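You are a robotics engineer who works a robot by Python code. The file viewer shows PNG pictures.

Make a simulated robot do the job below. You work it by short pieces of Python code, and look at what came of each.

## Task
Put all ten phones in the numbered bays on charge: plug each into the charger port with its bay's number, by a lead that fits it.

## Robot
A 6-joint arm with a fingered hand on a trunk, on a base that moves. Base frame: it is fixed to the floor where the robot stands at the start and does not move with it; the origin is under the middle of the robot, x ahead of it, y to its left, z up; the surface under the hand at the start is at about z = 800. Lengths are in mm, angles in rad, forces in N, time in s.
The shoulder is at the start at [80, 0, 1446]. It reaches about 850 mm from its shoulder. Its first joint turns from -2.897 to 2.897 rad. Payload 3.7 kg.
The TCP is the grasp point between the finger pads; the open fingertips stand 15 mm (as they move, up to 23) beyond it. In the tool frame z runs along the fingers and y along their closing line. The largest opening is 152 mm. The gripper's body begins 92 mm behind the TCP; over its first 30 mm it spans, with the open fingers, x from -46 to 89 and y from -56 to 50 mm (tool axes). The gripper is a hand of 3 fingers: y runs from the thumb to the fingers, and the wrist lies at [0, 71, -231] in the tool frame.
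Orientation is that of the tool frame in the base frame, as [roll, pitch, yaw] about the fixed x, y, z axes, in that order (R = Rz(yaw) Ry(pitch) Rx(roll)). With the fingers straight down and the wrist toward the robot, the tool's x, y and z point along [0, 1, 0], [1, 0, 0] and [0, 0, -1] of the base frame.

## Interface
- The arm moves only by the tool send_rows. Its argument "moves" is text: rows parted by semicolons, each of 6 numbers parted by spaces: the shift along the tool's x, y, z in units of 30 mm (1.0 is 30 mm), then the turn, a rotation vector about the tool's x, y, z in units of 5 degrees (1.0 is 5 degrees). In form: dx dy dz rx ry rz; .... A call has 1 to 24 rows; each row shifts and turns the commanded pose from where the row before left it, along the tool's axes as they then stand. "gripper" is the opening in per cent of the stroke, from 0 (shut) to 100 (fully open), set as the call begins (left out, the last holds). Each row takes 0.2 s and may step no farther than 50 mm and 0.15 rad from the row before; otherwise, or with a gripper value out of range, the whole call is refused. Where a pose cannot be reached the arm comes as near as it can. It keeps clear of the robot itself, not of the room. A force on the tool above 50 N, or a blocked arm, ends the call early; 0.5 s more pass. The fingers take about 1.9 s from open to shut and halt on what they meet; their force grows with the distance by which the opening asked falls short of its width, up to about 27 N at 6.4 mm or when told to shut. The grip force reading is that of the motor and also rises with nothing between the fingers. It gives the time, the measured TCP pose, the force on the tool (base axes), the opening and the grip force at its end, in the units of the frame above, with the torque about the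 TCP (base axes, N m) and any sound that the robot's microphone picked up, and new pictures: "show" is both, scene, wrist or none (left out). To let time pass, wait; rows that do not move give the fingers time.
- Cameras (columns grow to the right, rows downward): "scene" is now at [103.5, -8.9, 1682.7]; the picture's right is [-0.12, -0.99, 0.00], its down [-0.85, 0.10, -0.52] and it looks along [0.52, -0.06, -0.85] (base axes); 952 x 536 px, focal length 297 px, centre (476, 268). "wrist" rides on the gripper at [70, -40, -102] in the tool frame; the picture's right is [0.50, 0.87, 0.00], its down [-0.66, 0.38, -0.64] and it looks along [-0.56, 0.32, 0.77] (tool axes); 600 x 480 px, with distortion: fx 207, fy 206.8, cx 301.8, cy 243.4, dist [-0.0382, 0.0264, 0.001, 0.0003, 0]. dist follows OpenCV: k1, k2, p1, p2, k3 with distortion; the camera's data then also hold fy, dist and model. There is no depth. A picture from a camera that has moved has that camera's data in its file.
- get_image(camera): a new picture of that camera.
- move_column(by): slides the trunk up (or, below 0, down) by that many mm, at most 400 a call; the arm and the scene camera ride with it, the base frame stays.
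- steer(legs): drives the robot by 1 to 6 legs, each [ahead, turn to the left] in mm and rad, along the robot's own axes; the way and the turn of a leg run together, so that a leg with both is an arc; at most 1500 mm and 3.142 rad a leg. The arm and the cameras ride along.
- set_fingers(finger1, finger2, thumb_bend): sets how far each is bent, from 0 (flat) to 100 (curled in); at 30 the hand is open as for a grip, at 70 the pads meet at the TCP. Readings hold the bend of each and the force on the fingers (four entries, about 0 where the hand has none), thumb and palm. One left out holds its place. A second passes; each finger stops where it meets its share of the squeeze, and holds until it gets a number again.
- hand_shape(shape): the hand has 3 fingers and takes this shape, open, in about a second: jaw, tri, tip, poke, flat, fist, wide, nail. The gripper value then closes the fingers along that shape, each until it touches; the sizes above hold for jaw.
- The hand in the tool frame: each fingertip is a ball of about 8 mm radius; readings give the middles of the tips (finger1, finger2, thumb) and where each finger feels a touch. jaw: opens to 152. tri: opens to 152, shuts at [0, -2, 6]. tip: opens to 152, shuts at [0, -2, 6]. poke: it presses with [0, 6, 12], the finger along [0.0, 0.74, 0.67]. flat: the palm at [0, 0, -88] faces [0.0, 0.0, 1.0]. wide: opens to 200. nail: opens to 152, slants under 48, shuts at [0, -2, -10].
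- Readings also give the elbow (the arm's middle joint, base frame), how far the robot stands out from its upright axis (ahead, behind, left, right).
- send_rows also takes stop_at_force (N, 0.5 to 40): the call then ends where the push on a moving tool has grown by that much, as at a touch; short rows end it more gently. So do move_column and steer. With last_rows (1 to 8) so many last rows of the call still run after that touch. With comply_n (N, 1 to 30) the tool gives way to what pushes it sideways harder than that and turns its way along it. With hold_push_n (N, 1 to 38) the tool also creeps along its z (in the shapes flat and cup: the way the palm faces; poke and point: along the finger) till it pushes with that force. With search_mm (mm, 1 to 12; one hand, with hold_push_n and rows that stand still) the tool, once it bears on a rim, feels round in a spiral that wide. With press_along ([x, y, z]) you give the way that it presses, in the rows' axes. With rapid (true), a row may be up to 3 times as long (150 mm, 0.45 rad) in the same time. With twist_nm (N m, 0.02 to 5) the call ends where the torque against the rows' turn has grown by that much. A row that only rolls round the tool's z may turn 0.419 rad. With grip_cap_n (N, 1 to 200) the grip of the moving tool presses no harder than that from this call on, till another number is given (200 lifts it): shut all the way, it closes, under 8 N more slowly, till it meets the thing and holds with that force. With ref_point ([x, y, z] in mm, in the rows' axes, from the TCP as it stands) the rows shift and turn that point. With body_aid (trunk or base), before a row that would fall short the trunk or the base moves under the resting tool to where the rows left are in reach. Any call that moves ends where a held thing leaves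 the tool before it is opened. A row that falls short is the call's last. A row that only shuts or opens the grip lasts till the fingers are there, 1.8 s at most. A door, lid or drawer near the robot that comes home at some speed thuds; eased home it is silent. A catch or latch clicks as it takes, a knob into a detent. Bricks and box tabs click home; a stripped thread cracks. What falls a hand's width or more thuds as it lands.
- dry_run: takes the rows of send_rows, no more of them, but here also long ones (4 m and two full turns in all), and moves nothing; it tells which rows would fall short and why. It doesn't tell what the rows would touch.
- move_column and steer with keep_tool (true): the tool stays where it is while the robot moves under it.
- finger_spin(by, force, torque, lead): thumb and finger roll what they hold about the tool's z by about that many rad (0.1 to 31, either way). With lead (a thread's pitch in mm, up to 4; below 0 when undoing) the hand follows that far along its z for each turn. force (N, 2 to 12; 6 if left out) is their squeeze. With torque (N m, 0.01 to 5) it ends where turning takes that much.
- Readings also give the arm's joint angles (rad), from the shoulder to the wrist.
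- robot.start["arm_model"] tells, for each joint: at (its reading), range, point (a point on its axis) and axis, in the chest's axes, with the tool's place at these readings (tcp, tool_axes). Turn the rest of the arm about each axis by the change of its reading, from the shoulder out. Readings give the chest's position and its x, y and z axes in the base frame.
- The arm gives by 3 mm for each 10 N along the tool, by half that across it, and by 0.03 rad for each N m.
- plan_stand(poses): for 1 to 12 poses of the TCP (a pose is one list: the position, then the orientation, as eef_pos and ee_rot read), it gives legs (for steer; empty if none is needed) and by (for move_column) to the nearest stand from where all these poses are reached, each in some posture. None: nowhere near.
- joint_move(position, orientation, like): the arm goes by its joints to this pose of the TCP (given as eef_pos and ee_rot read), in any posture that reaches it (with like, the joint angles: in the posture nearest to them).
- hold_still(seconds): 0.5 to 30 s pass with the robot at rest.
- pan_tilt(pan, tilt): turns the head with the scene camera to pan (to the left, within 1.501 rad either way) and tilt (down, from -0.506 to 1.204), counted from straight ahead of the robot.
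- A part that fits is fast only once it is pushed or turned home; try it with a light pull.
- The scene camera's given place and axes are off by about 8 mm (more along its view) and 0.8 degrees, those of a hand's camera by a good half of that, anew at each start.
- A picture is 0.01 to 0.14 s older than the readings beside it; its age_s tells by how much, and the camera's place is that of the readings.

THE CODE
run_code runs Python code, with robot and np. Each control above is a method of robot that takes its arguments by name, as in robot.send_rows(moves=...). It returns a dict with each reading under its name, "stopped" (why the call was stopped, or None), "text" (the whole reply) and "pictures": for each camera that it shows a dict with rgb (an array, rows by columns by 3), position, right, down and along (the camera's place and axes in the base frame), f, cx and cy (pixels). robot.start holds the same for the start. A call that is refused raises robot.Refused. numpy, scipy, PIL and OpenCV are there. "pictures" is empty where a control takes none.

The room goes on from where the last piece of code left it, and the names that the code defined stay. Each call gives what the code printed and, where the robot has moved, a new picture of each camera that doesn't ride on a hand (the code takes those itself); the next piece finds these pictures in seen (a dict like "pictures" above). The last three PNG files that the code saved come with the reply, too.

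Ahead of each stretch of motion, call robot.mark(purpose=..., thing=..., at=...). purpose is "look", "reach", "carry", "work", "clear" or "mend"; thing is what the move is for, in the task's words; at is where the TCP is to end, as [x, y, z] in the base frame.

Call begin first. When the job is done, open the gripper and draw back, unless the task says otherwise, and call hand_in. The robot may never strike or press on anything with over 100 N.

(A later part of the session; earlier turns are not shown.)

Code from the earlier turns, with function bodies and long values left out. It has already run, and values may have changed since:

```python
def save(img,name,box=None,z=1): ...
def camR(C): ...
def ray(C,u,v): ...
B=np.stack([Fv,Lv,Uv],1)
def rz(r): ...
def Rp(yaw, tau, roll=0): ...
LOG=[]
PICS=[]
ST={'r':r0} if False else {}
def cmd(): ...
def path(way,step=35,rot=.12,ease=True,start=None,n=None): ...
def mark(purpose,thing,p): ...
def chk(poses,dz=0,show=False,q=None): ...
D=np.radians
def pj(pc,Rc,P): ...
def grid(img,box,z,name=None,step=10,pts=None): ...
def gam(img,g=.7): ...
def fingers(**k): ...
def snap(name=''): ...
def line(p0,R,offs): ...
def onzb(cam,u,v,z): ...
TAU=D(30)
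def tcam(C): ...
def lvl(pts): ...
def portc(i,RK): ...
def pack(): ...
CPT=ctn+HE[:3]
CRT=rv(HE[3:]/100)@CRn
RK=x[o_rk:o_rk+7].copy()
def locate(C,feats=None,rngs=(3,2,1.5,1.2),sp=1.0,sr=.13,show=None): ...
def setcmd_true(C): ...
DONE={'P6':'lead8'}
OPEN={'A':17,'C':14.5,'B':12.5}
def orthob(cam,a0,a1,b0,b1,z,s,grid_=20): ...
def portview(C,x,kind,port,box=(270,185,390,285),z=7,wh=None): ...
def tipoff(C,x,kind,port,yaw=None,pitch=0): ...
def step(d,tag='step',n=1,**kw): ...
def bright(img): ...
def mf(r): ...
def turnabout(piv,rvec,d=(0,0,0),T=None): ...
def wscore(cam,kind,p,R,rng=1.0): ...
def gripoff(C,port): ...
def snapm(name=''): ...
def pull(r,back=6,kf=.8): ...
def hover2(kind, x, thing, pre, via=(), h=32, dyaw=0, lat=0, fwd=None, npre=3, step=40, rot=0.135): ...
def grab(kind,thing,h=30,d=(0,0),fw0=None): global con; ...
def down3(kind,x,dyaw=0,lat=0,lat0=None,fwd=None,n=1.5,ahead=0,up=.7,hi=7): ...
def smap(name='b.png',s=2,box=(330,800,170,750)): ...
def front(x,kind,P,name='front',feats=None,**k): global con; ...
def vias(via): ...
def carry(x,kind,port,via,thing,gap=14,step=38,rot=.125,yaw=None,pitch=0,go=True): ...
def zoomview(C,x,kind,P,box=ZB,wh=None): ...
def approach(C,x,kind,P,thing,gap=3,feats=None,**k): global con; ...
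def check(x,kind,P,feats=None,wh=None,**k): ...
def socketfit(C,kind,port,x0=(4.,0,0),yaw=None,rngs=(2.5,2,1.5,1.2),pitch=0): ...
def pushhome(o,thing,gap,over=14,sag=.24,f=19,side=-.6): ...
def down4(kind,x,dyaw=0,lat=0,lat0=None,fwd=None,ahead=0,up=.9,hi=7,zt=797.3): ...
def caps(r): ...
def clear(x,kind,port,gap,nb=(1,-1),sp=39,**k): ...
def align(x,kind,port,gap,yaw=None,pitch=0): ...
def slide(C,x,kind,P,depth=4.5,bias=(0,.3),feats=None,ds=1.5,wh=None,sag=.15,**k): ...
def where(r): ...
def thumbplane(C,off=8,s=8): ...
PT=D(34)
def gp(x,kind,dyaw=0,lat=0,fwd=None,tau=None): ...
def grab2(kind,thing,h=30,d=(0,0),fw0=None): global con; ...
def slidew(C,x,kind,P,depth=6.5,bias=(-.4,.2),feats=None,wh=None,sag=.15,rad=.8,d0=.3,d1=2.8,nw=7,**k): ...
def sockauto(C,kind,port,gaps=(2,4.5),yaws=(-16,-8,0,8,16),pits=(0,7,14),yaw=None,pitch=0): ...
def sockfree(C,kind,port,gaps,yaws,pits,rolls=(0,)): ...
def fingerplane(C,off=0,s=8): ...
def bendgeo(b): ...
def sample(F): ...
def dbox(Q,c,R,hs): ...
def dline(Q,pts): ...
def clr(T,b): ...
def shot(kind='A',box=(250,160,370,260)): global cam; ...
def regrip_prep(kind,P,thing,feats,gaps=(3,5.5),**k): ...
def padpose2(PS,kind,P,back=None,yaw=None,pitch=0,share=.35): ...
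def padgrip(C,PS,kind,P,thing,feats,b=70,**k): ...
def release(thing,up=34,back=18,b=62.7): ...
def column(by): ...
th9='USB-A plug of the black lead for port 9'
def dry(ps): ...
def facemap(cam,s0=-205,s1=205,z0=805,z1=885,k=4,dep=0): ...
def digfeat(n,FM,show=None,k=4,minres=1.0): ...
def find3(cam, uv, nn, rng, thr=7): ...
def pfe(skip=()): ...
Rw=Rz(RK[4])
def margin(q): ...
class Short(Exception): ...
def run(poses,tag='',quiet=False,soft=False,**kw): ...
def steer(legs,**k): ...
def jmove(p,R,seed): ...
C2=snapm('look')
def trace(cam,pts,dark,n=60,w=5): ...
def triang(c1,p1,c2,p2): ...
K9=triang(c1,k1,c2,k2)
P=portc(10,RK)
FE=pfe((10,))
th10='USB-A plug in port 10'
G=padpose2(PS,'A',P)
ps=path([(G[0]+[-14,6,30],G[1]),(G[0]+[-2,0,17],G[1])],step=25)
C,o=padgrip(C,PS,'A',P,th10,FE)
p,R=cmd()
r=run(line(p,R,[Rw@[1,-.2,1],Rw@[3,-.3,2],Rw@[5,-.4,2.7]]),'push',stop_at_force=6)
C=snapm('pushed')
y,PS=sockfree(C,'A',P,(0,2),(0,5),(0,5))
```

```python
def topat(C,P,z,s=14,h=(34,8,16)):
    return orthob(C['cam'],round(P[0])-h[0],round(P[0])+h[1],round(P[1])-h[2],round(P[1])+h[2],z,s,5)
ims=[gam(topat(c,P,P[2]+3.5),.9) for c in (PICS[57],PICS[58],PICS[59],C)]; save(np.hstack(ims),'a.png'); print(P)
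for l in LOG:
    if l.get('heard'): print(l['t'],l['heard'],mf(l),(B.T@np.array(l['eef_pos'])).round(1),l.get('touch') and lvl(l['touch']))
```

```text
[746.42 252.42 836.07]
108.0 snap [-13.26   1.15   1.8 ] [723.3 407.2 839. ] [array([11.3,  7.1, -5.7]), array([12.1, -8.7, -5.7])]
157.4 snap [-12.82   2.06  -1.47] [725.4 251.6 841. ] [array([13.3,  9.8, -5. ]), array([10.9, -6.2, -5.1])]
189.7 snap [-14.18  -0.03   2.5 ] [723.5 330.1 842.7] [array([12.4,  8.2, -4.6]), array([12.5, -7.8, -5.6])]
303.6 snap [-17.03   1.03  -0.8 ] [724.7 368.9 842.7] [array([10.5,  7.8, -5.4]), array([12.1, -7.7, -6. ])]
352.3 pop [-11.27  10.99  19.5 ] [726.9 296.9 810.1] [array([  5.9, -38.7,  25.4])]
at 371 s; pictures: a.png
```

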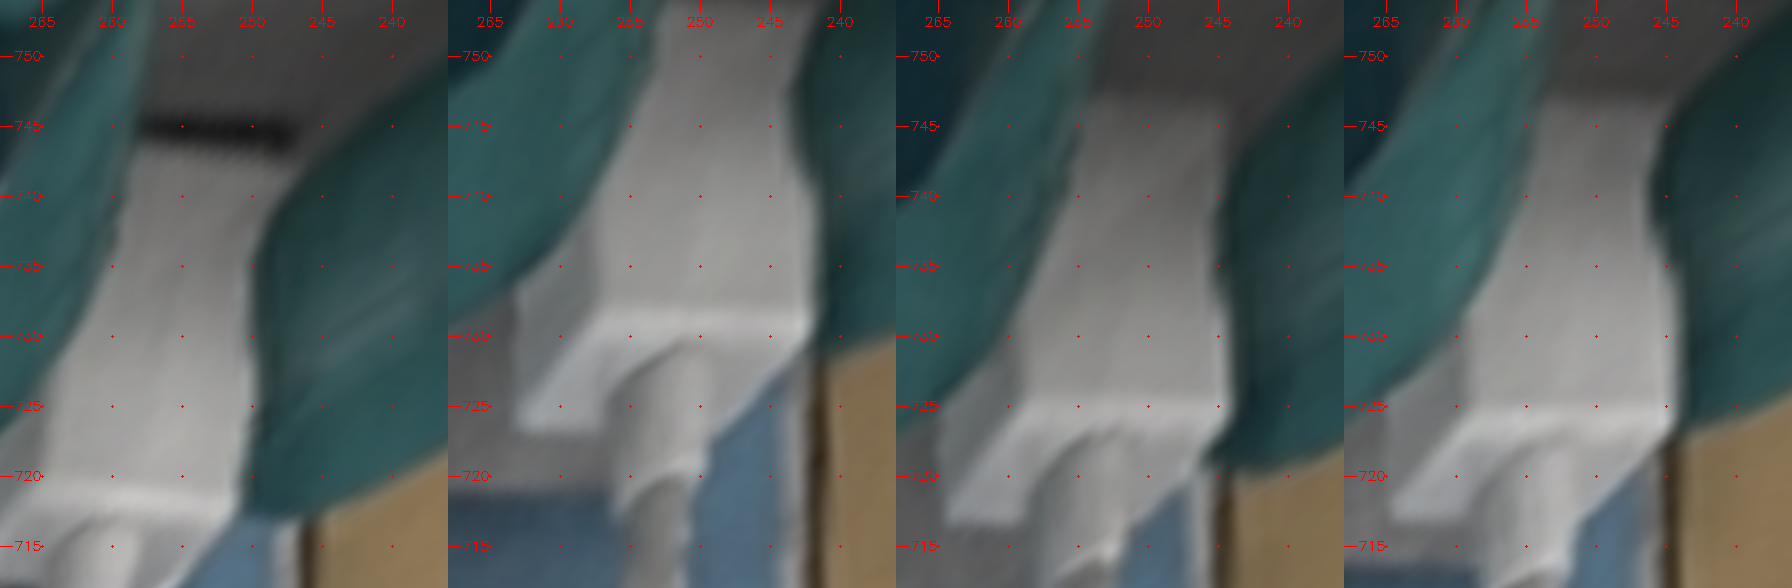

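```python
r=pull(ST['r'],8,kf=.72); C=snapm('pulled'); locate(C,FE); print(gripoff(C,P),lvl(r['touch']))
save(np.hstack([gam(topat(c,P,P[2]+3.5),.9) for c in (PICS[59],C)]),'a.png')
```

```text
pull t 371.7 stop None p [722.48 252.88 843.  ] err [ 4.28  0.31 -0.11] rerr [-0.12 -0.17  0.05] F [ 4.9   1.27 -2.3 ] ff [6.2, 5.0, 0.0, 0.0, 0.0, 0.0] zc 1441.9
pull force [ 3.6   1.94 -1.93] None
locate [ 0.33  0.03 -0.16 -0.01  0.    0.01] sd [0.16 0.07 0.13] rms 0.19 [('P8', 24), ('P9', 24), ('D7', 15), ('D8', 54), ('D9', 52), ('D10', 74)]
[-11.92  -0.58   1.82] [array([12.4,  7.2, -4.7]), array([12.7, -9.2, -4.9])]
at 372 s; pictures: scene, a.png
```

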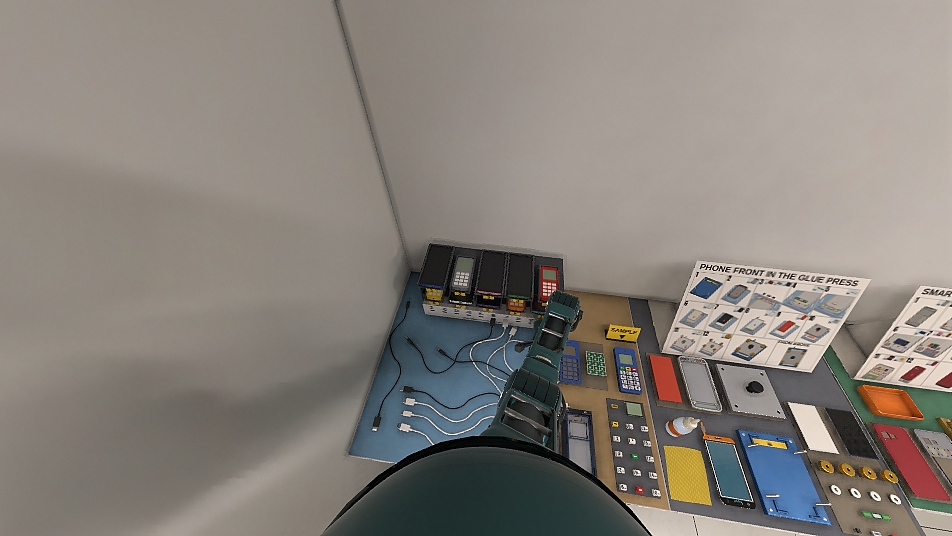

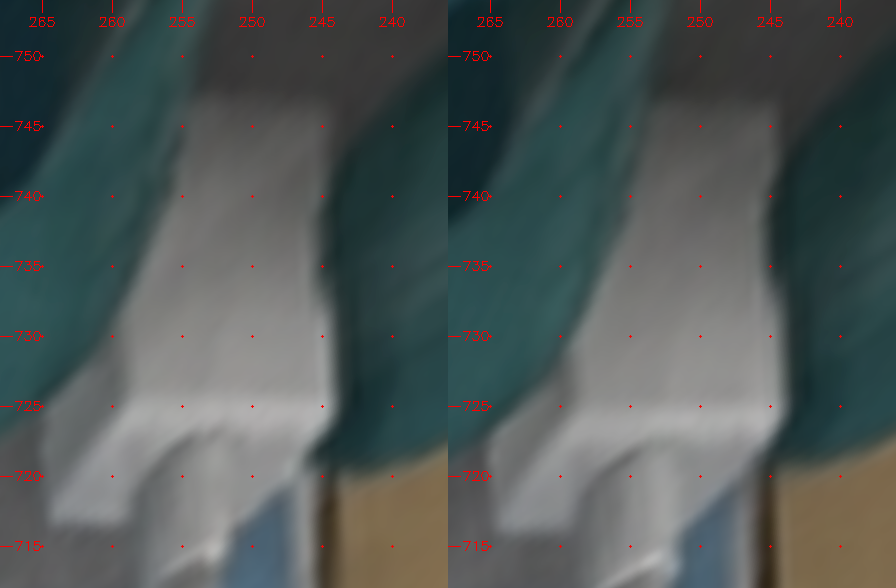

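```python
DONE['P10']='lead7'; last=None
for l in LOG:
    k=(tuple(l['bend'][:2]),l['shape'])
    if k!=last and (l['t']>295 or l['t']<112): print(l['t'],l['shape'],l['bend'],rz(l)[:2],l['finger forces'][:2])
    last=k
```

```text
8.9 jaw [36.0, 36.0, 37.0] [(72.7, 6.2), (73.2, 6.4)] [0.0, 0.0]
34.2 jaw [30.0, 30.0, 31.0] [(84.9, 5.9), (84.2, 5.6)] [0.0, 0.0]
38.8 fingers [59.0, 58.0, 74.0] [(28.5, 8.6), (29.6, 7.7)] [0.0, 0.1]
42.5 fingers [60.0, 60.0, 100.0] [(26.0, 6.3), (27.8, 6.1)] [0.1, 0.1]
47.4 fingers [60.0, 61.0, 100.0] [(27.8, 5.7), (26.6, 5.2)] [0.0, 0.0]
48.4 fingers [64.0, 64.0, 100.0] [(15.6, 11.2), (15.5, 11.0)] [9.7, 9.5]
50.7 fingers [69.0, 68.0, 100.0] [(7.8, 9.4), (7.5, 9.4)] [0.0, 0.0]
52.9 nail [31.0, 32.0, 31.0] [(82.3, 7.2), (80.6, 6.6)] [0.0, 0.0]
55.6 nail [68.0, 68.0, 54.0] [(23.4, -9.8), (23.2, -10.0)] [0.0, 0.1]
56.8 fingers [68.0, 67.0, 94.0] [(23.7, -10.8), (24.3, -10.7)] [0.1, 0.0]
63.7 fingers [71.0, 72.0, 100.0] [(16.8, -9.0), (17.5, -13.6)] [15.3, 12.4]
65.4 fingers [72.0, 71.0, 100.0] [(16.2, -10.4), (19.8, -11.4)] [11.6, 11.6]
69.6 nail [69.0, 69.0, 55.0] [(22.2, -10.4), (21.9, -9.3)] [0.0, 0.1]
70.8 fingers [69.0, 69.0, 97.0] [(22.2, -10.4), (21.9, -9.3)] [0.0, 0.0]
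80.0 fingers [72.0, 71.0, 100.0] [(16.0, -11.9), (18.8, -9.2)] [13.1, 20.2]
93.6 fingers [73.0, 70.0, 100.0] [(15.2, -12.5), (18.8, -9.2)] [14.8, 16.3]
97.0 nail [67.0, 68.0, 55.0] [(24.7, -10.2), (22.0, -10.5)] [0.1, 0.0]
98.3 fingers [69.0, 69.0, 100.0] [(22.3, -9.8), (22.0, -10.5)] [0.0, 0.0]
100.0 fingers [66.0, 65.0, 100.0] [(18.2, 2.7), (20.2, 3.5)] [0.0, 0.0]
101.4 fingers [62.0, 62.0, 100.0] [(24.1, 5.9), (24.0, 5.5)] [0.0, 0.1]
103.1 fingers [65.0, 64.0, 100.0] [(15.2, 10.5), (16.1, 10.9)] [8.2, 8.2]
110.4 fingers [61.0, 61.0, 100.0] [(23.1, 5.8), (24.9, 6.8)] [0.0, 0.1]
297.1 nail [68.0, 69.0, 56.0] [(21.9, -9.6), (21.8, -10.2)] [0.0, 0.0]
298.3 fingers [64.0, 65.0, 98.0] [(22.1, 3.0), (21.0, 3.1)] [0.0, 0.0]
298.9 fingers [61.0, 61.0, 99.0] [(25.8, 6.0), (25.9, 6.2)] [0.0, 0.0]
299.7 fingers [62.0, 62.0, 100.0] [(23.7, 6.3), (23.7, 5.9)] [0.0, 0.0]
301.8 fingers [65.0, 64.0, 100.0] [(16.4, 9.3), (16.4, 10.8)] [7.6, 7.7]
305.8 fingers [62.0, 62.0, 99.0] [(23.4, 6.8), (23.5, 6.9)] [0.1, 0.0]
309.1 fingers [65.0, 65.0, 100.0] [(18.3, 6.5), (17.9, 6.0)] [0.1, 0.0]
316.2 nail [69.0, 69.0, 55.0] [(21.4, -9.6), (20.4, -9.6)] [0.0, 0.0]
317.3 fingers [69.0, 69.0, 95.0] [(21.4, -9.6), (20.4, -9.6)] [0.0, 0.1]
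323.1 fingers [71.0, 72.0, 100.0] [(17.9, -8.7), (16.3, -9.4)] [13.0, 12.9]
324.5 fingers [71.0, 73.0, 100.0] [(18.5, -9.1), (14.8, -10.5)] [12.7, 12.6]
346.8 fingers [70.0, 74.0, 100.0] [(18.5, -9.1), (12.4, -13.0)] [14.2, 14.3]
349.1 fingers [76.0, 77.0, 100.0] [(8.7, -15.0), (6.8, -16.1)] [0.0, 0.7]
350.8 fingers [76.0, 78.0, 100.0] [(9.2, -15.7), (5.3, -17.4)] [13.0, 18.9]
352.3 fingers [63.0, 76.0, 100.0] [(25.4, -1.5), (7.6, -14.3)] [0.0, 25.4]
353.1 fingers [62.0, 75.0, 100.0] [(26.6, 0.1), (7.7, -12.4)] [0.0, 25.1]
355.1 fingers [62.0, 63.0, 100.0] [(26.6, 0.1), (25.8, -2.0)] [0.0, 16.2]
356.6 fingers [62.0, 62.0, 100.0] [(24.4, 6.3), (23.8, 6.4)] [0.0, 0.1]
367.0 fingers [65.0, 63.0, 100.0] [(15.3, 9.9), (16.6, 10.9)] [7.1, 6.5]
370.3 fingers [65.0, 64.0, 100.0] [(14.2, 9.4), (16.4, 10.9)] [14.2, 16.7]
371.7 fingers [65.0, 63.0, 100.0] [(15.8, 10.5), (16.9, 10.7)] [6.2, 5.0]
at 372 s; pictures: none, as the robot has not moved
```

```python
Cp=C; pre=release(th10); X=np.array([668,282,820.]); Rc_=Rp(D(-15),TAU); G=(X-Rc_@[0,5,5],Rc_)
ps=path(pre+[(G[0]+[0,0,30],Rc_)],step=22); print(chk(ps+[G])[:2]); run(ps[:3],'clear',quiet=True)
mark('mend','cable of the black lead for port 9',G[0]); r=run(ps[3:],'over cable')
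C=snap('cable'); FE=pfe(()); locate(C,FE); save(gam(C['rgb'],.8),'a.png',z=2); y,PS=sockfree(C,'A',P,(0,2),(0,5),(0,5)); save(gam(C['rgb'],.8),'b.png',z=2)
```

```text
fingers None [62.0, 62.0, 100.0] [(23.2, 6.1), (24.2, 5.4), (-29.3, -40.4)] [0.0, 0.0, 0.0, 0.0, 0.0, 0.0]
(np.float64(0.236), np.float64(0.0))
over cable t 374.8 stop None p [662.77 283.23 850.3 ] err [ 1.37 -0.54 -1.53] rerr [-0.32  0.14 -0.01] F [ 0.5  -0.01 -0.4 ] ff [0.0, 0.1, 0.0, 0.0, 0.1, 0.1] zc 1442.3
locate [ 0.17 -0.02 -0.34 -0.02  0.01  0.02] sd [0.26 0.14 0.19] rms 0.18 [('P8', 24), ('P9', 8), ('D7', 33), ('D8', 54), ('D10', 69)]
[(np.float64(60.3), [-0.1, 3.1, -0.3, 0.1, -0.1, -0.2]), (np.float64(60.2), [0.1, 2.7, -0.4, 0.1, -0.1, -0.2]), (np.float64(60.1), [-0.2, 3.7, -0.0, 0.1, -0.1, -0.2]), (np.float64(60.1), [-0.0, 3.4, -0.1, 0.1, -0.1, -0.1])]
at 375 s; pictures: scene, a.png, b.png
```

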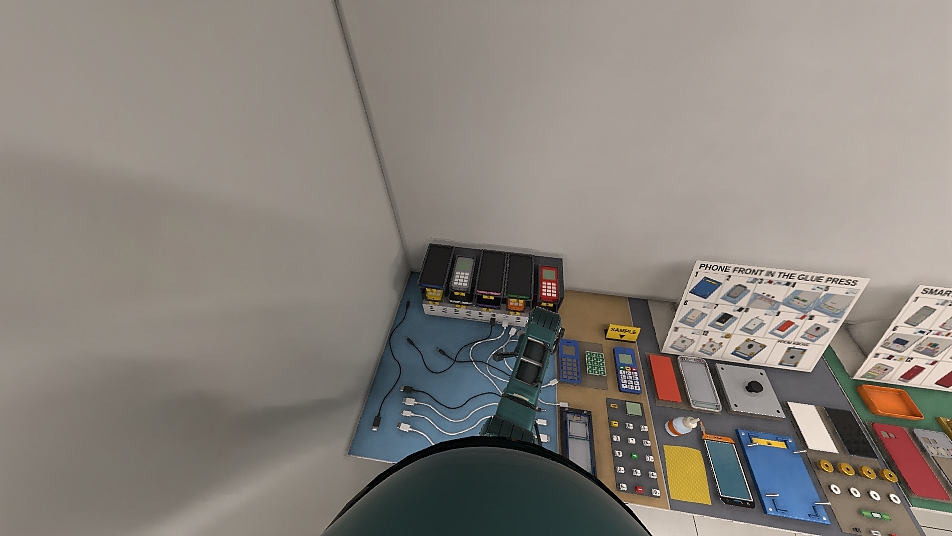

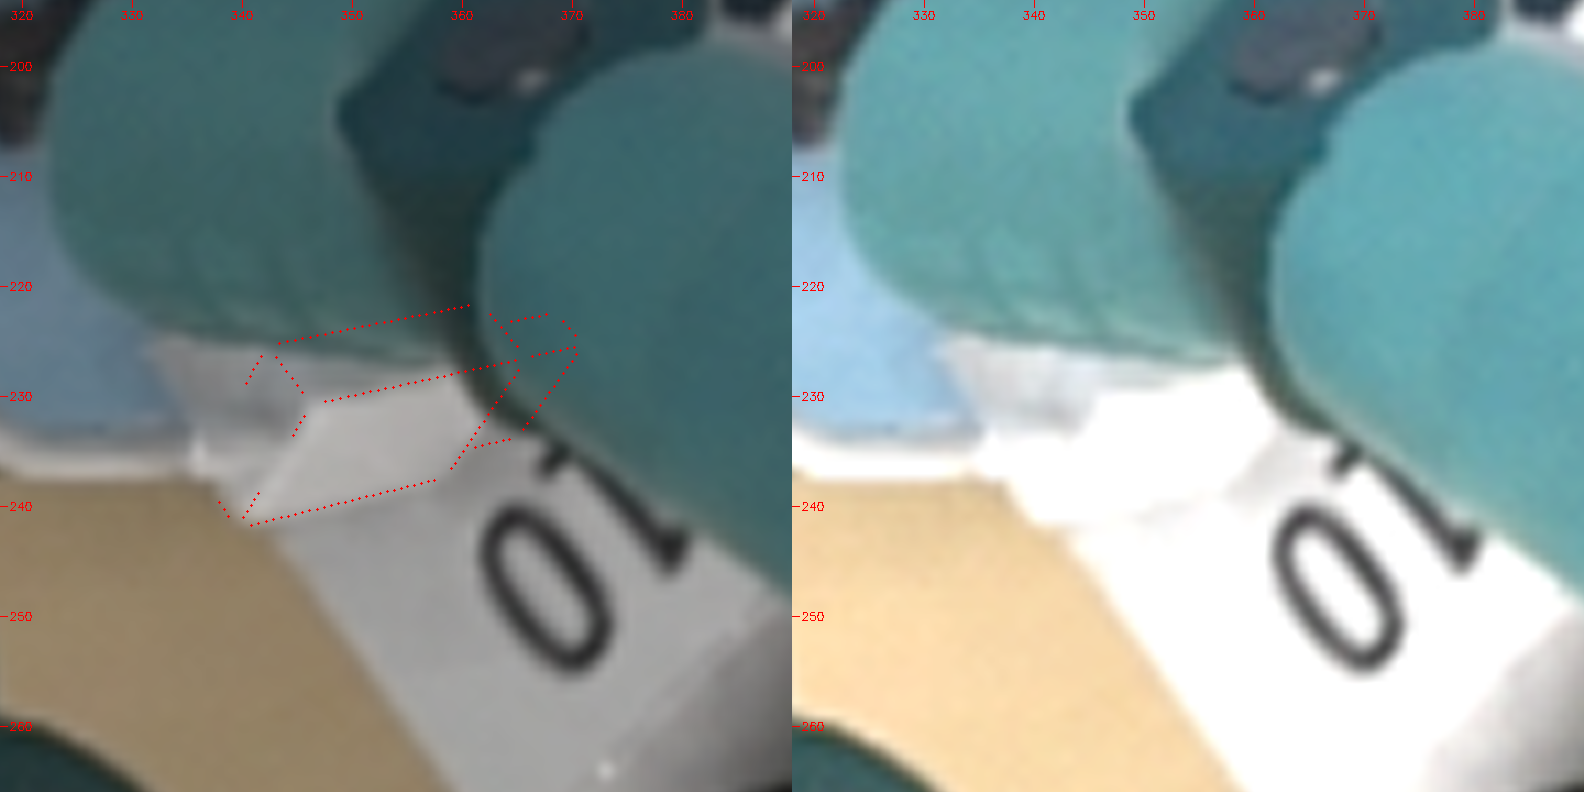

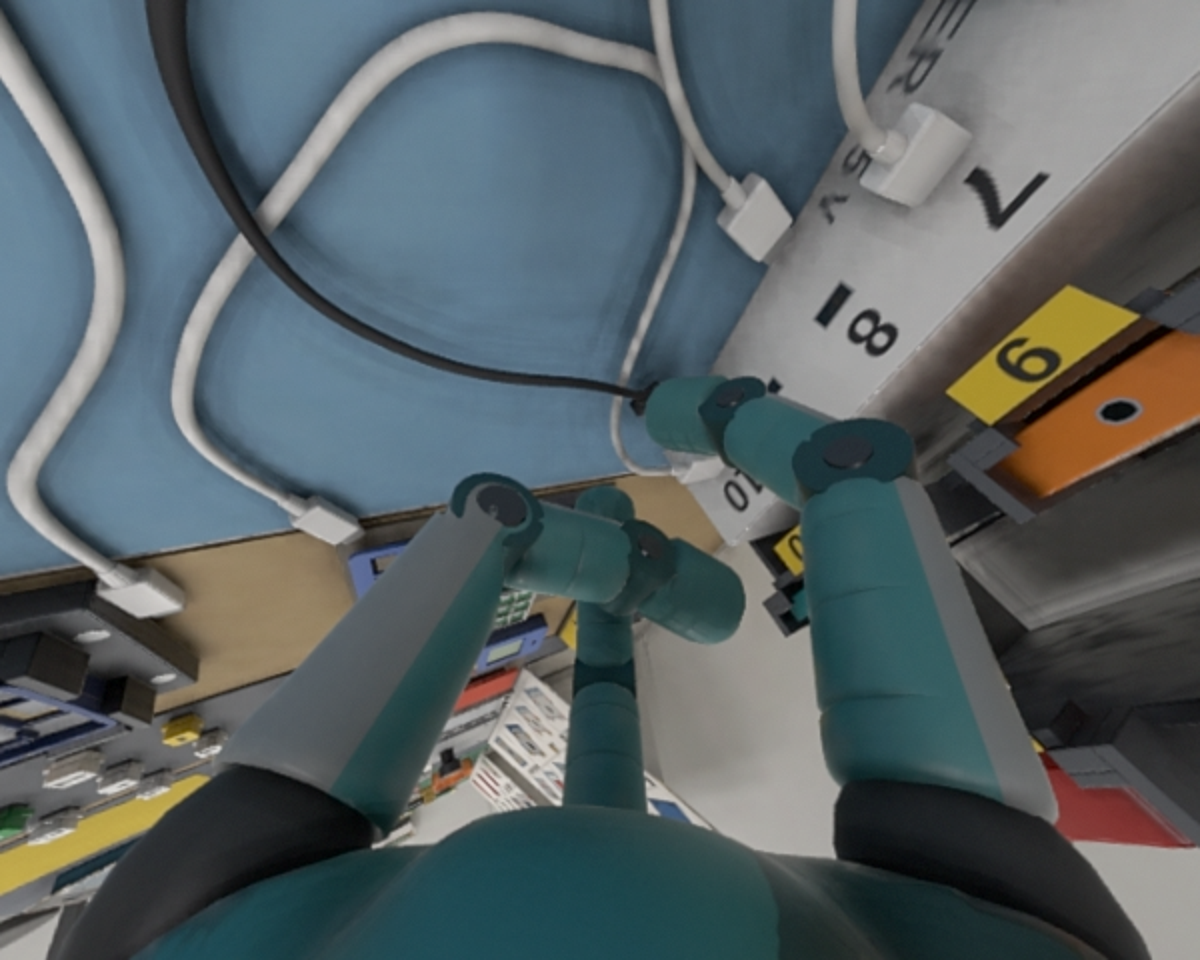

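```python
c1,c2=C['cam'],Cp['cam']; print(c1['position'],c2['position'])
k1=trace(c1,np.array([(620,391),(560,382),(480,373),(400,348),(320,303),(260,243)])/2,True,w=6)
uv2=pj(c2['position'],camR(c2),K9[:30:6,:3]); k2=trace(c2,np.r_[[[252,150]],uv2] if False else uv2,True,w=12)
K9b=triang(c1,k1,c2,k2); print(K9b[::5]); print(pj(c1['position'],camR(c1),K9[:30:6,:3])*2)
```

```text
[600.58 368.23 919.66] [640.62 319.23 911.19]
[[ 687.79  282.54  818.      0.13    2.  ]
 [ 669.03  290.2   822.75    0.04    1.  ]
 [ 656.4   291.83  822.5     0.16    0.75]
 [ 645.71  292.04  820.75    0.07    0.75]
 [ 635.68  293.05  819.25    0.1     1.  ]
 [ 626.77  294.19  816.75    0.05    0.5 ]
 [ 620.98  286.62  800.5    15.01    1.5 ]
 [ 612.67  289.65  798.    132.65    0.  ]
 [ 605.15  294.42  798.    426.87    0.  ]
 [ 598.96  299.47  798.   1121.21    0.  ]
 [ 594.11  304.78  798.   2882.2     0.  ]
 [ 590.56  310.26  798.   7497.13    0.  ]]
[[603.28 405.95]
 [560.8  396.25]
 [518.8  391.51]
 [478.83 386.02]
 [441.38 376.64]]
at 375 s; pictures: none, as the robot has not moved
```

```python
setcmd_true(C); X=np.array([672,289.3,822.]); Rc_=Rp(D(-15),TAU); G=(X-Rc_@[0,5,6],Rc_); mark('mend','cable of the black lead for port 9',G[0])
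r=run(path([G],step=12),'down',quiet=True); r=fingers(finger1=72,finger2=72); print(r['touch'],mf(r))
C=snap('pinch'); save(gam(C['rgb'],.8),'a.png',z=2)
```

```text
fingers None [70.0, 70.0, 100.0] [(8.4, 5.8), (9.4, 6.2), (-29.2, -42.3)] [0.1, 0.0, 0.0, 0.0, 0.0, 0.0]
Traceback (most recent call last):
  File "code209", line 3, in <module>
    r=run(path([G],step=12),'down',quiet=True); r=fingers(finger1=72,finger2=72); print(r['touch'],mf(r))
                                                                                        ~^^^^^^^^^
KeyError: 'touch'
at 377 s; pictures: scene
```

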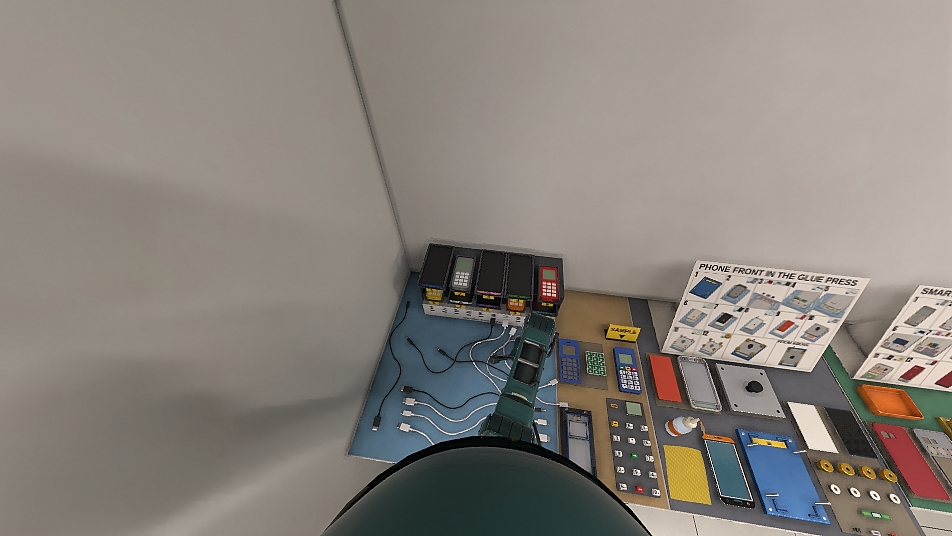

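```python
C=snap('pinch'); locate(C,FE); print(C['T'][0],G[0]); save(gam(C['rgb'],.8),'a.png',z=2); save(grid(bright(C['rgb']),(250,180,370,280),9),'b.png'); print(r['fingertips'])
```

```text
locate [-0.25  0.56  0.58  0.06 -0.01  0.  ] sd [0.35 0.14 0.19] rms 0.19 [('P8', 24), ('D7', 33), ('D8', 54), ('D10', 22)]
[664.66 292.67 825.88] [664.92 291.2  824.7 ]
[[7.5, 3.7, 5.8], [-8.2, 4.5, 6.2], [0.5, 29.2, -42.3]]
at 377 s; pictures: a.png, b.png
```

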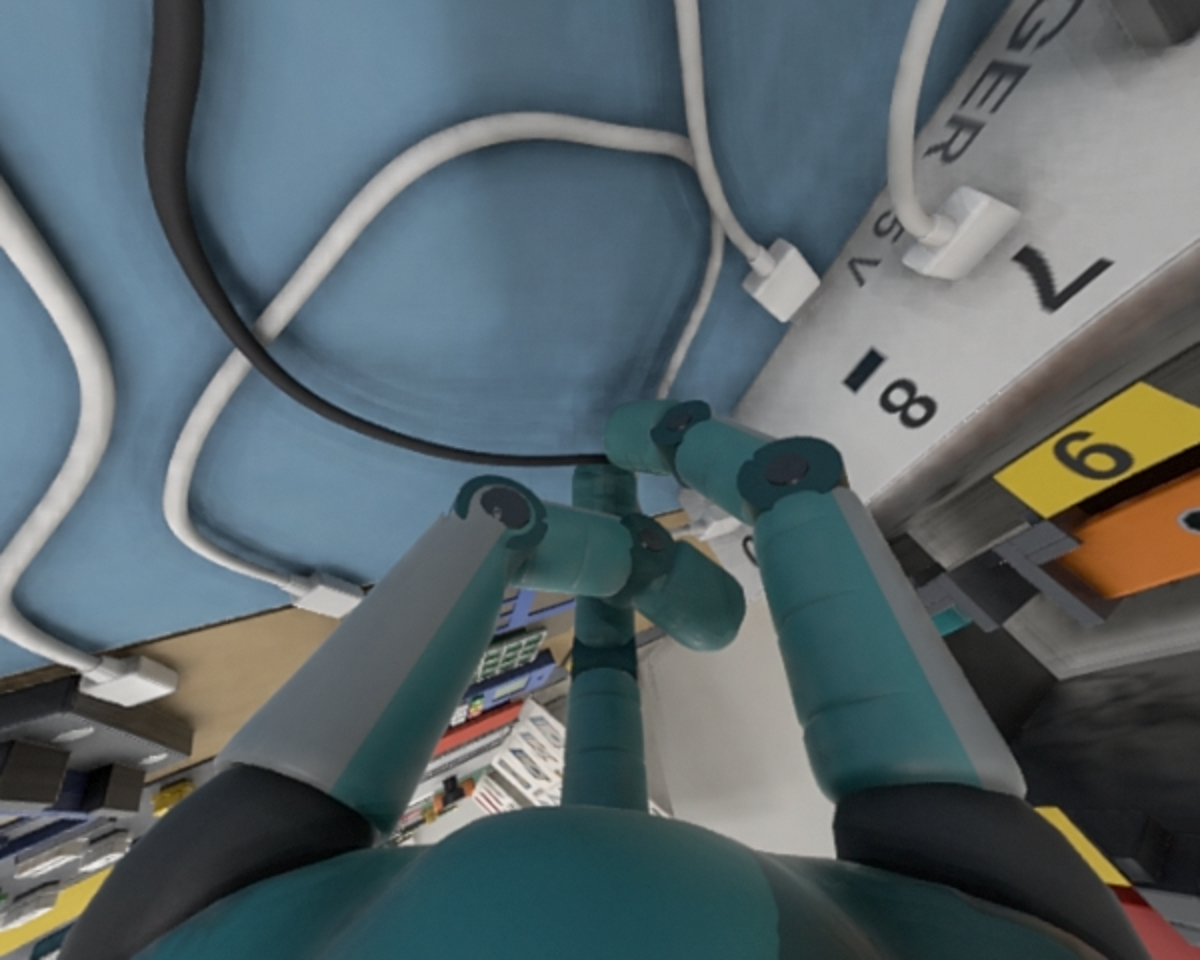

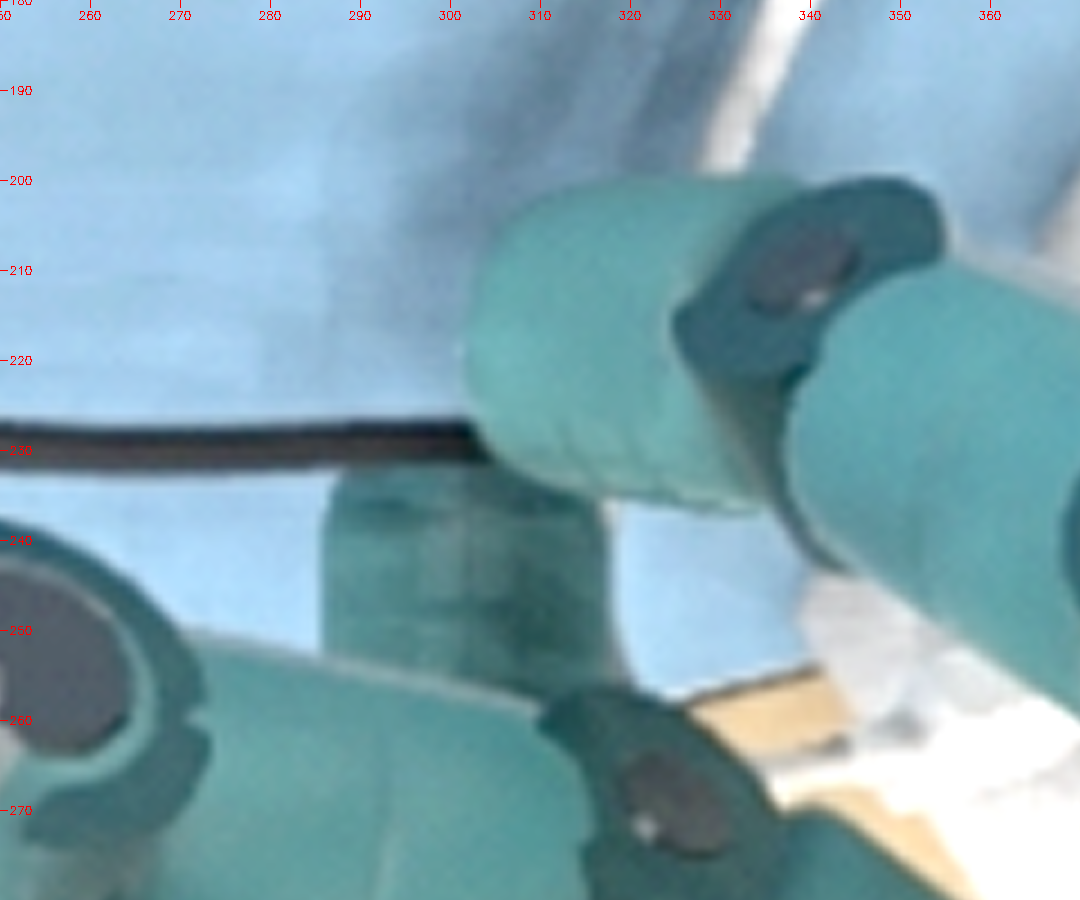

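```python
tc=tcam(C)
for u,v in ((250,230),(280,229.5),(300,229)):
    rr=ray(tc,u,v)
    print([(CPT+rr*(xx-CPT[0])/rr[0]).round(1).tolist() for xx in (2,0,-2,-4)], [onzb(C['cam'],u,v,z).round(1).tolist() for z in (822,817,812)])
print(pj(CPT,CRT,np.array([[0,5,6],[0,5,10],[0,5,14],[-8.2,4.5,6.2],[-8.2,4.5,14]])))
```

```text
[[2.0, -28.5, -21.5], [0.0, -28.2, -19.0], [-2.0, -28.0, -16.5], [-4.0, -27.7, -14.0]] [[634.6, 294.5, 822.0], [636.8, 288.9, 817.0], [639.0, 283.2, 812.0]]
[[2.0, -13.5, -11.0], [0.0, -12.8, -8.2], [-2.0, -12.1, -5.3], [-4.0, -11.4, -2.5]] [[653.1, 291.3, 822.0], [656.6, 285.4, 817.0], [660.1, 279.6, 812.0]]
[[2.0, -1.3, -2.2], [0.0, -0.2, 0.9], [-2.0, 1.0, 4.0], [-4.0, 2.1, 7.1]] [[667.7, 289.0, 822.0], [672.2, 282.9, 817.0], [676.6, 276.9, 812.0]]
[[307.14 227.53]
 [307.03 223.9 ]
 [306.92 220.44]
 [300.06 235.81]
 [300.16 228.77]]
at 377 s; pictures: none, as the robot has not moved
```

```python
r=fingers(finger1=77,finger2=77); print(r.get('touch'),r['fingertips'])
C=snap('pinch'); save(grid(bright(C['rgb']),(250,180,370,280),9),'b.png')
```

```text
fingers None [71.0, 71.0, 100.0] [(7.9, 3.0), (9.5, 3.5), (-29.2, -42.3)] [0.1, 0.0, 0.1, 0.1, 0.1, 0.0]
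None [[7.0, 3.6, 3.0], [-8.0, 5.2, 3.5], [0.5, 29.2, -42.3]]
at 379 s; pictures: scene, b.png
```

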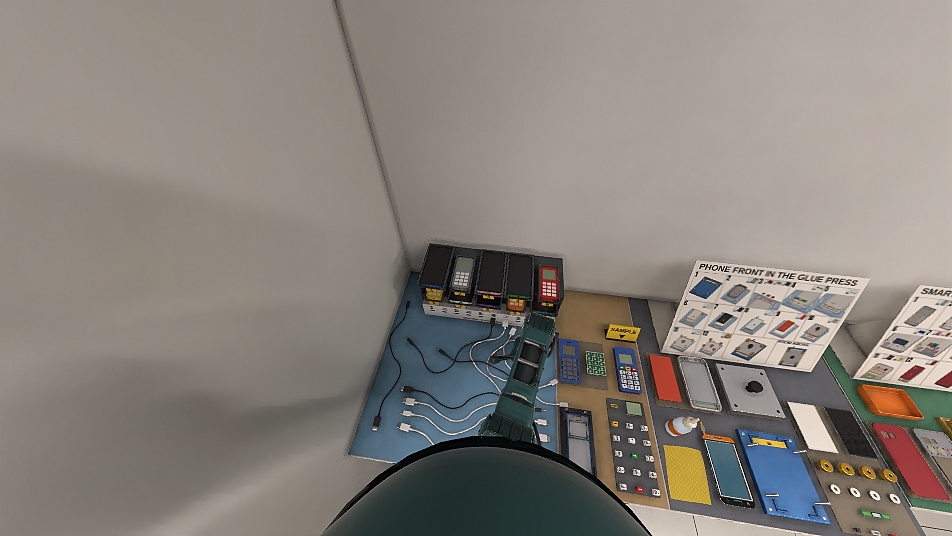

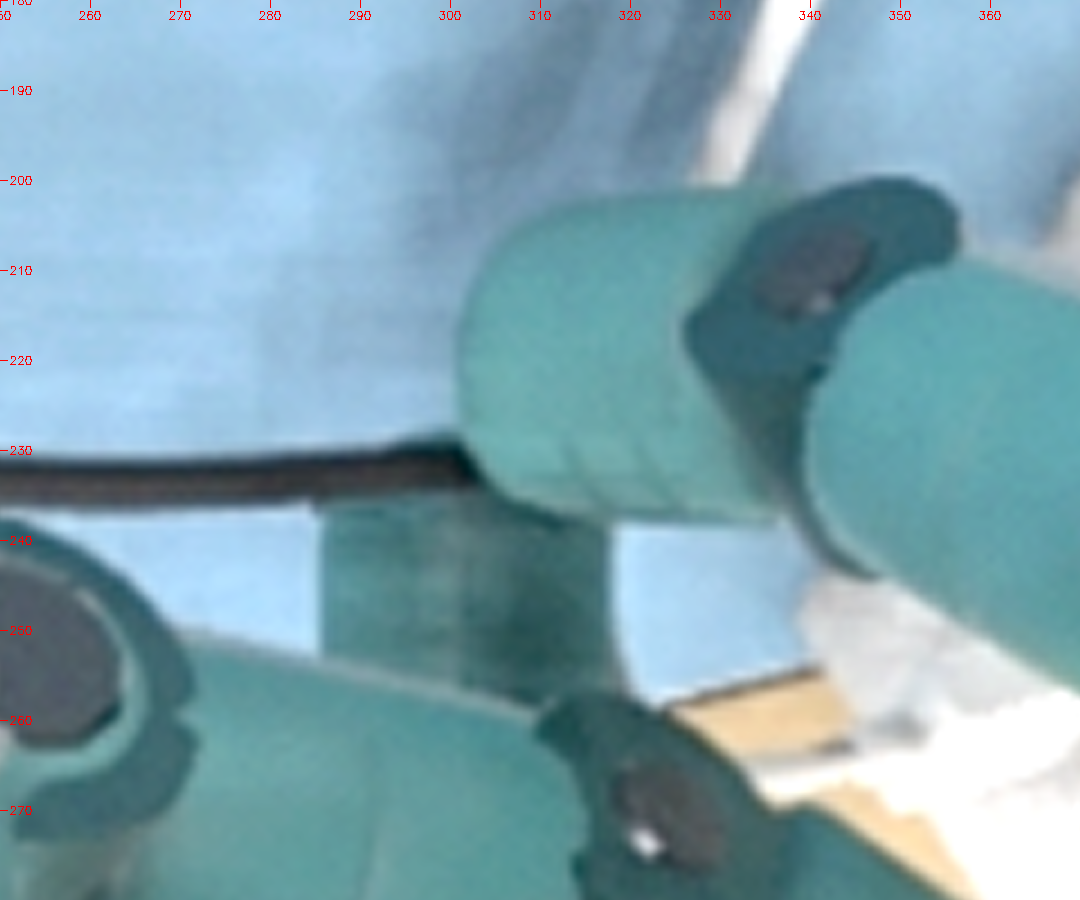

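```python
p,R=cmd(); mark('mend','USB-A plug of the black lead for port 9',p+[-55,25,0])
r=run(path([(p+[-6,3,16],R),(p+[-30,14,24],R),(p+[-55,25,14],R)],step=14),'draw')
C=snap('drawn'); locate(C,FE); save(gam(C['rgb'],.8),'a.png',z=2); print(r.get('touch'))
```

```text
draw t 380.7 stop None p [609.86 317.3  838.4 ] err [-0.06  1.1  -0.3 ] rerr [ 0.23 -0.24 -0.01] F [0.17 0.88 0.1 ] ff [0.1, 0.1, 0.0, 0.0, 0.0, 0.1] zc 1442.3
locate [-0.88  0.2   1.05  0.06 -0.02 -0.  ] sd [0.41 0.2  0.24] rms 0.34 [('P8', 24), ('D6', 48), ('D7', 33), ('D8', 54)]
None
at 381 s; pictures: scene, a.png
```

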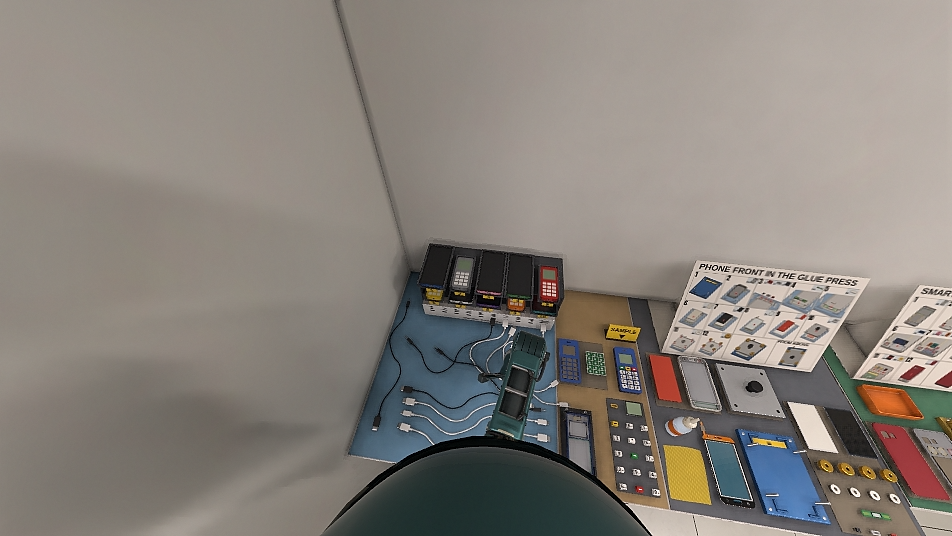

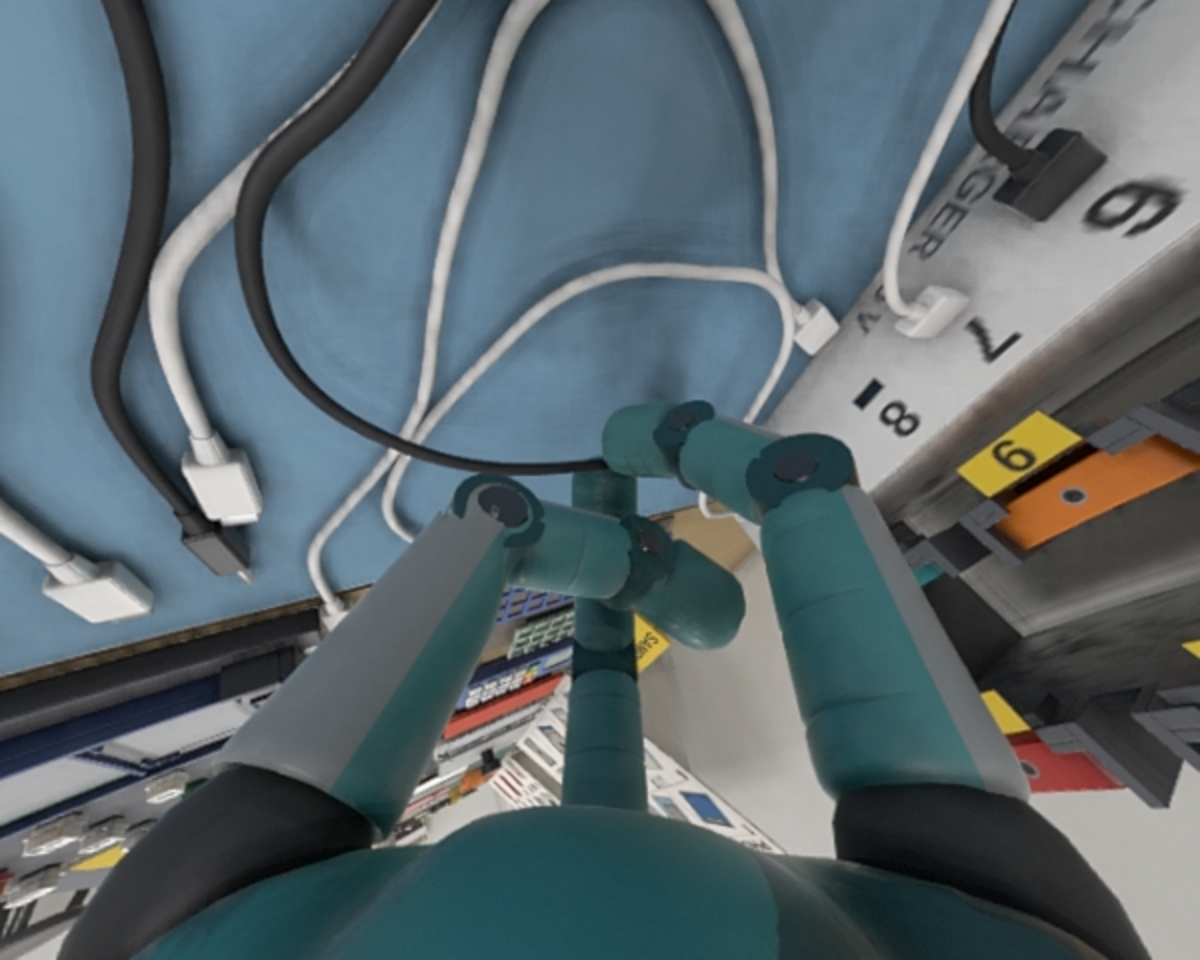

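```python
setcmd_true(C); p,R=cmd(); q=p+[-8,2,-19]
r=run(path([(q,R)],step=12),'down',quiet=True); fingers(finger1=62,finger2=62)
H=(np.array([640,300,838.]),Rp(D(-15),PT)); mark('reach',th9,[645,295,798])
r=run(path([(q+[0,0,18],R)],step=12,ease=False),'up',quiet=True); r=run(path([H],step=9),'hover',gripper=OPEN['A']); fingers(thumb_bend=100)
C=shot('A',(220,150,380,280)); save(gam(C['rgb'],.8),'b.png',z=2)
```

```text
fingers None [62.0, 62.0, 100.0] [(22.8, 6.1), (24.1, 5.3), (-29.9, -39.2)] [0.0, 0.0, 0.0, 0.0, 0.1, 0.0]
hover t 385.8 stop None p [640.13 299.72 838.8 ] err [ 0.13 -0.28  0.8 ] rerr [-0.28 -0.17  0.22] F [-1.47  0.88 -0.1 ] ff [0.0, 0.0, 0.0, 0.1, 0.1, 0.0] zc 1442.3
fingers None [69.0, 69.0, 94.0] [(21.9, -10.1), (20.4, -10.2), (-25.4, -35.5)] [0.0, 0.0, 0.0, 0.0, 0.0, 0.0]
Traceback (most recent call last):
  File "code214", line 6, in <module>
    C=shot('A',(220,150,380,280)); save(gam(C['rgb'],.8),'b.png',z=2)
  File "code154", line 7, in shot
    save(np.hstack([grid(gam(C['rgb'],.7),box,7),topview(cam,cmd(),kind)]),'a.png'); return C
         ~~~~~~~~~^^^^^^^^^^^^^^^^^^^^^^^^^^^^^^^^^^^^^^^^^^^^^^^^^^^^^^^^
ValueError: all the input array dimensions except for the concatenation axis must match exactly, but along dimension 0, the array at index 0 has size 910 and the array at index 1 has size 700
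at 387 s; pictures: scene
```

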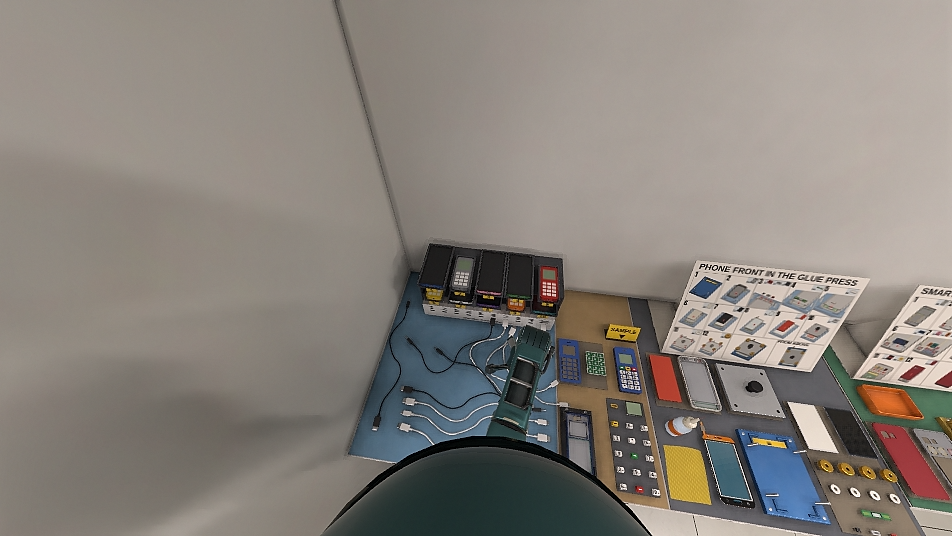

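```python
C=PICS[-1]; locate(C,FE); cam=C['cam']; save(gam(C['rgb'],.8),'b.png',z=2); save(grid(gam(C['rgb'],.7),(230,150,370,270),8),'a.png')
```

```text
locate [ 0.6  -0.55  0.18 -0.02  0.    0.03] sd [0.23 0.16 0.18] rms 0.18 [('P8', 24), ('D6', 22), ('D7', 33), ('D8', 54), ('D10', 78)]
at 387 s; pictures: b.png, a.png
```

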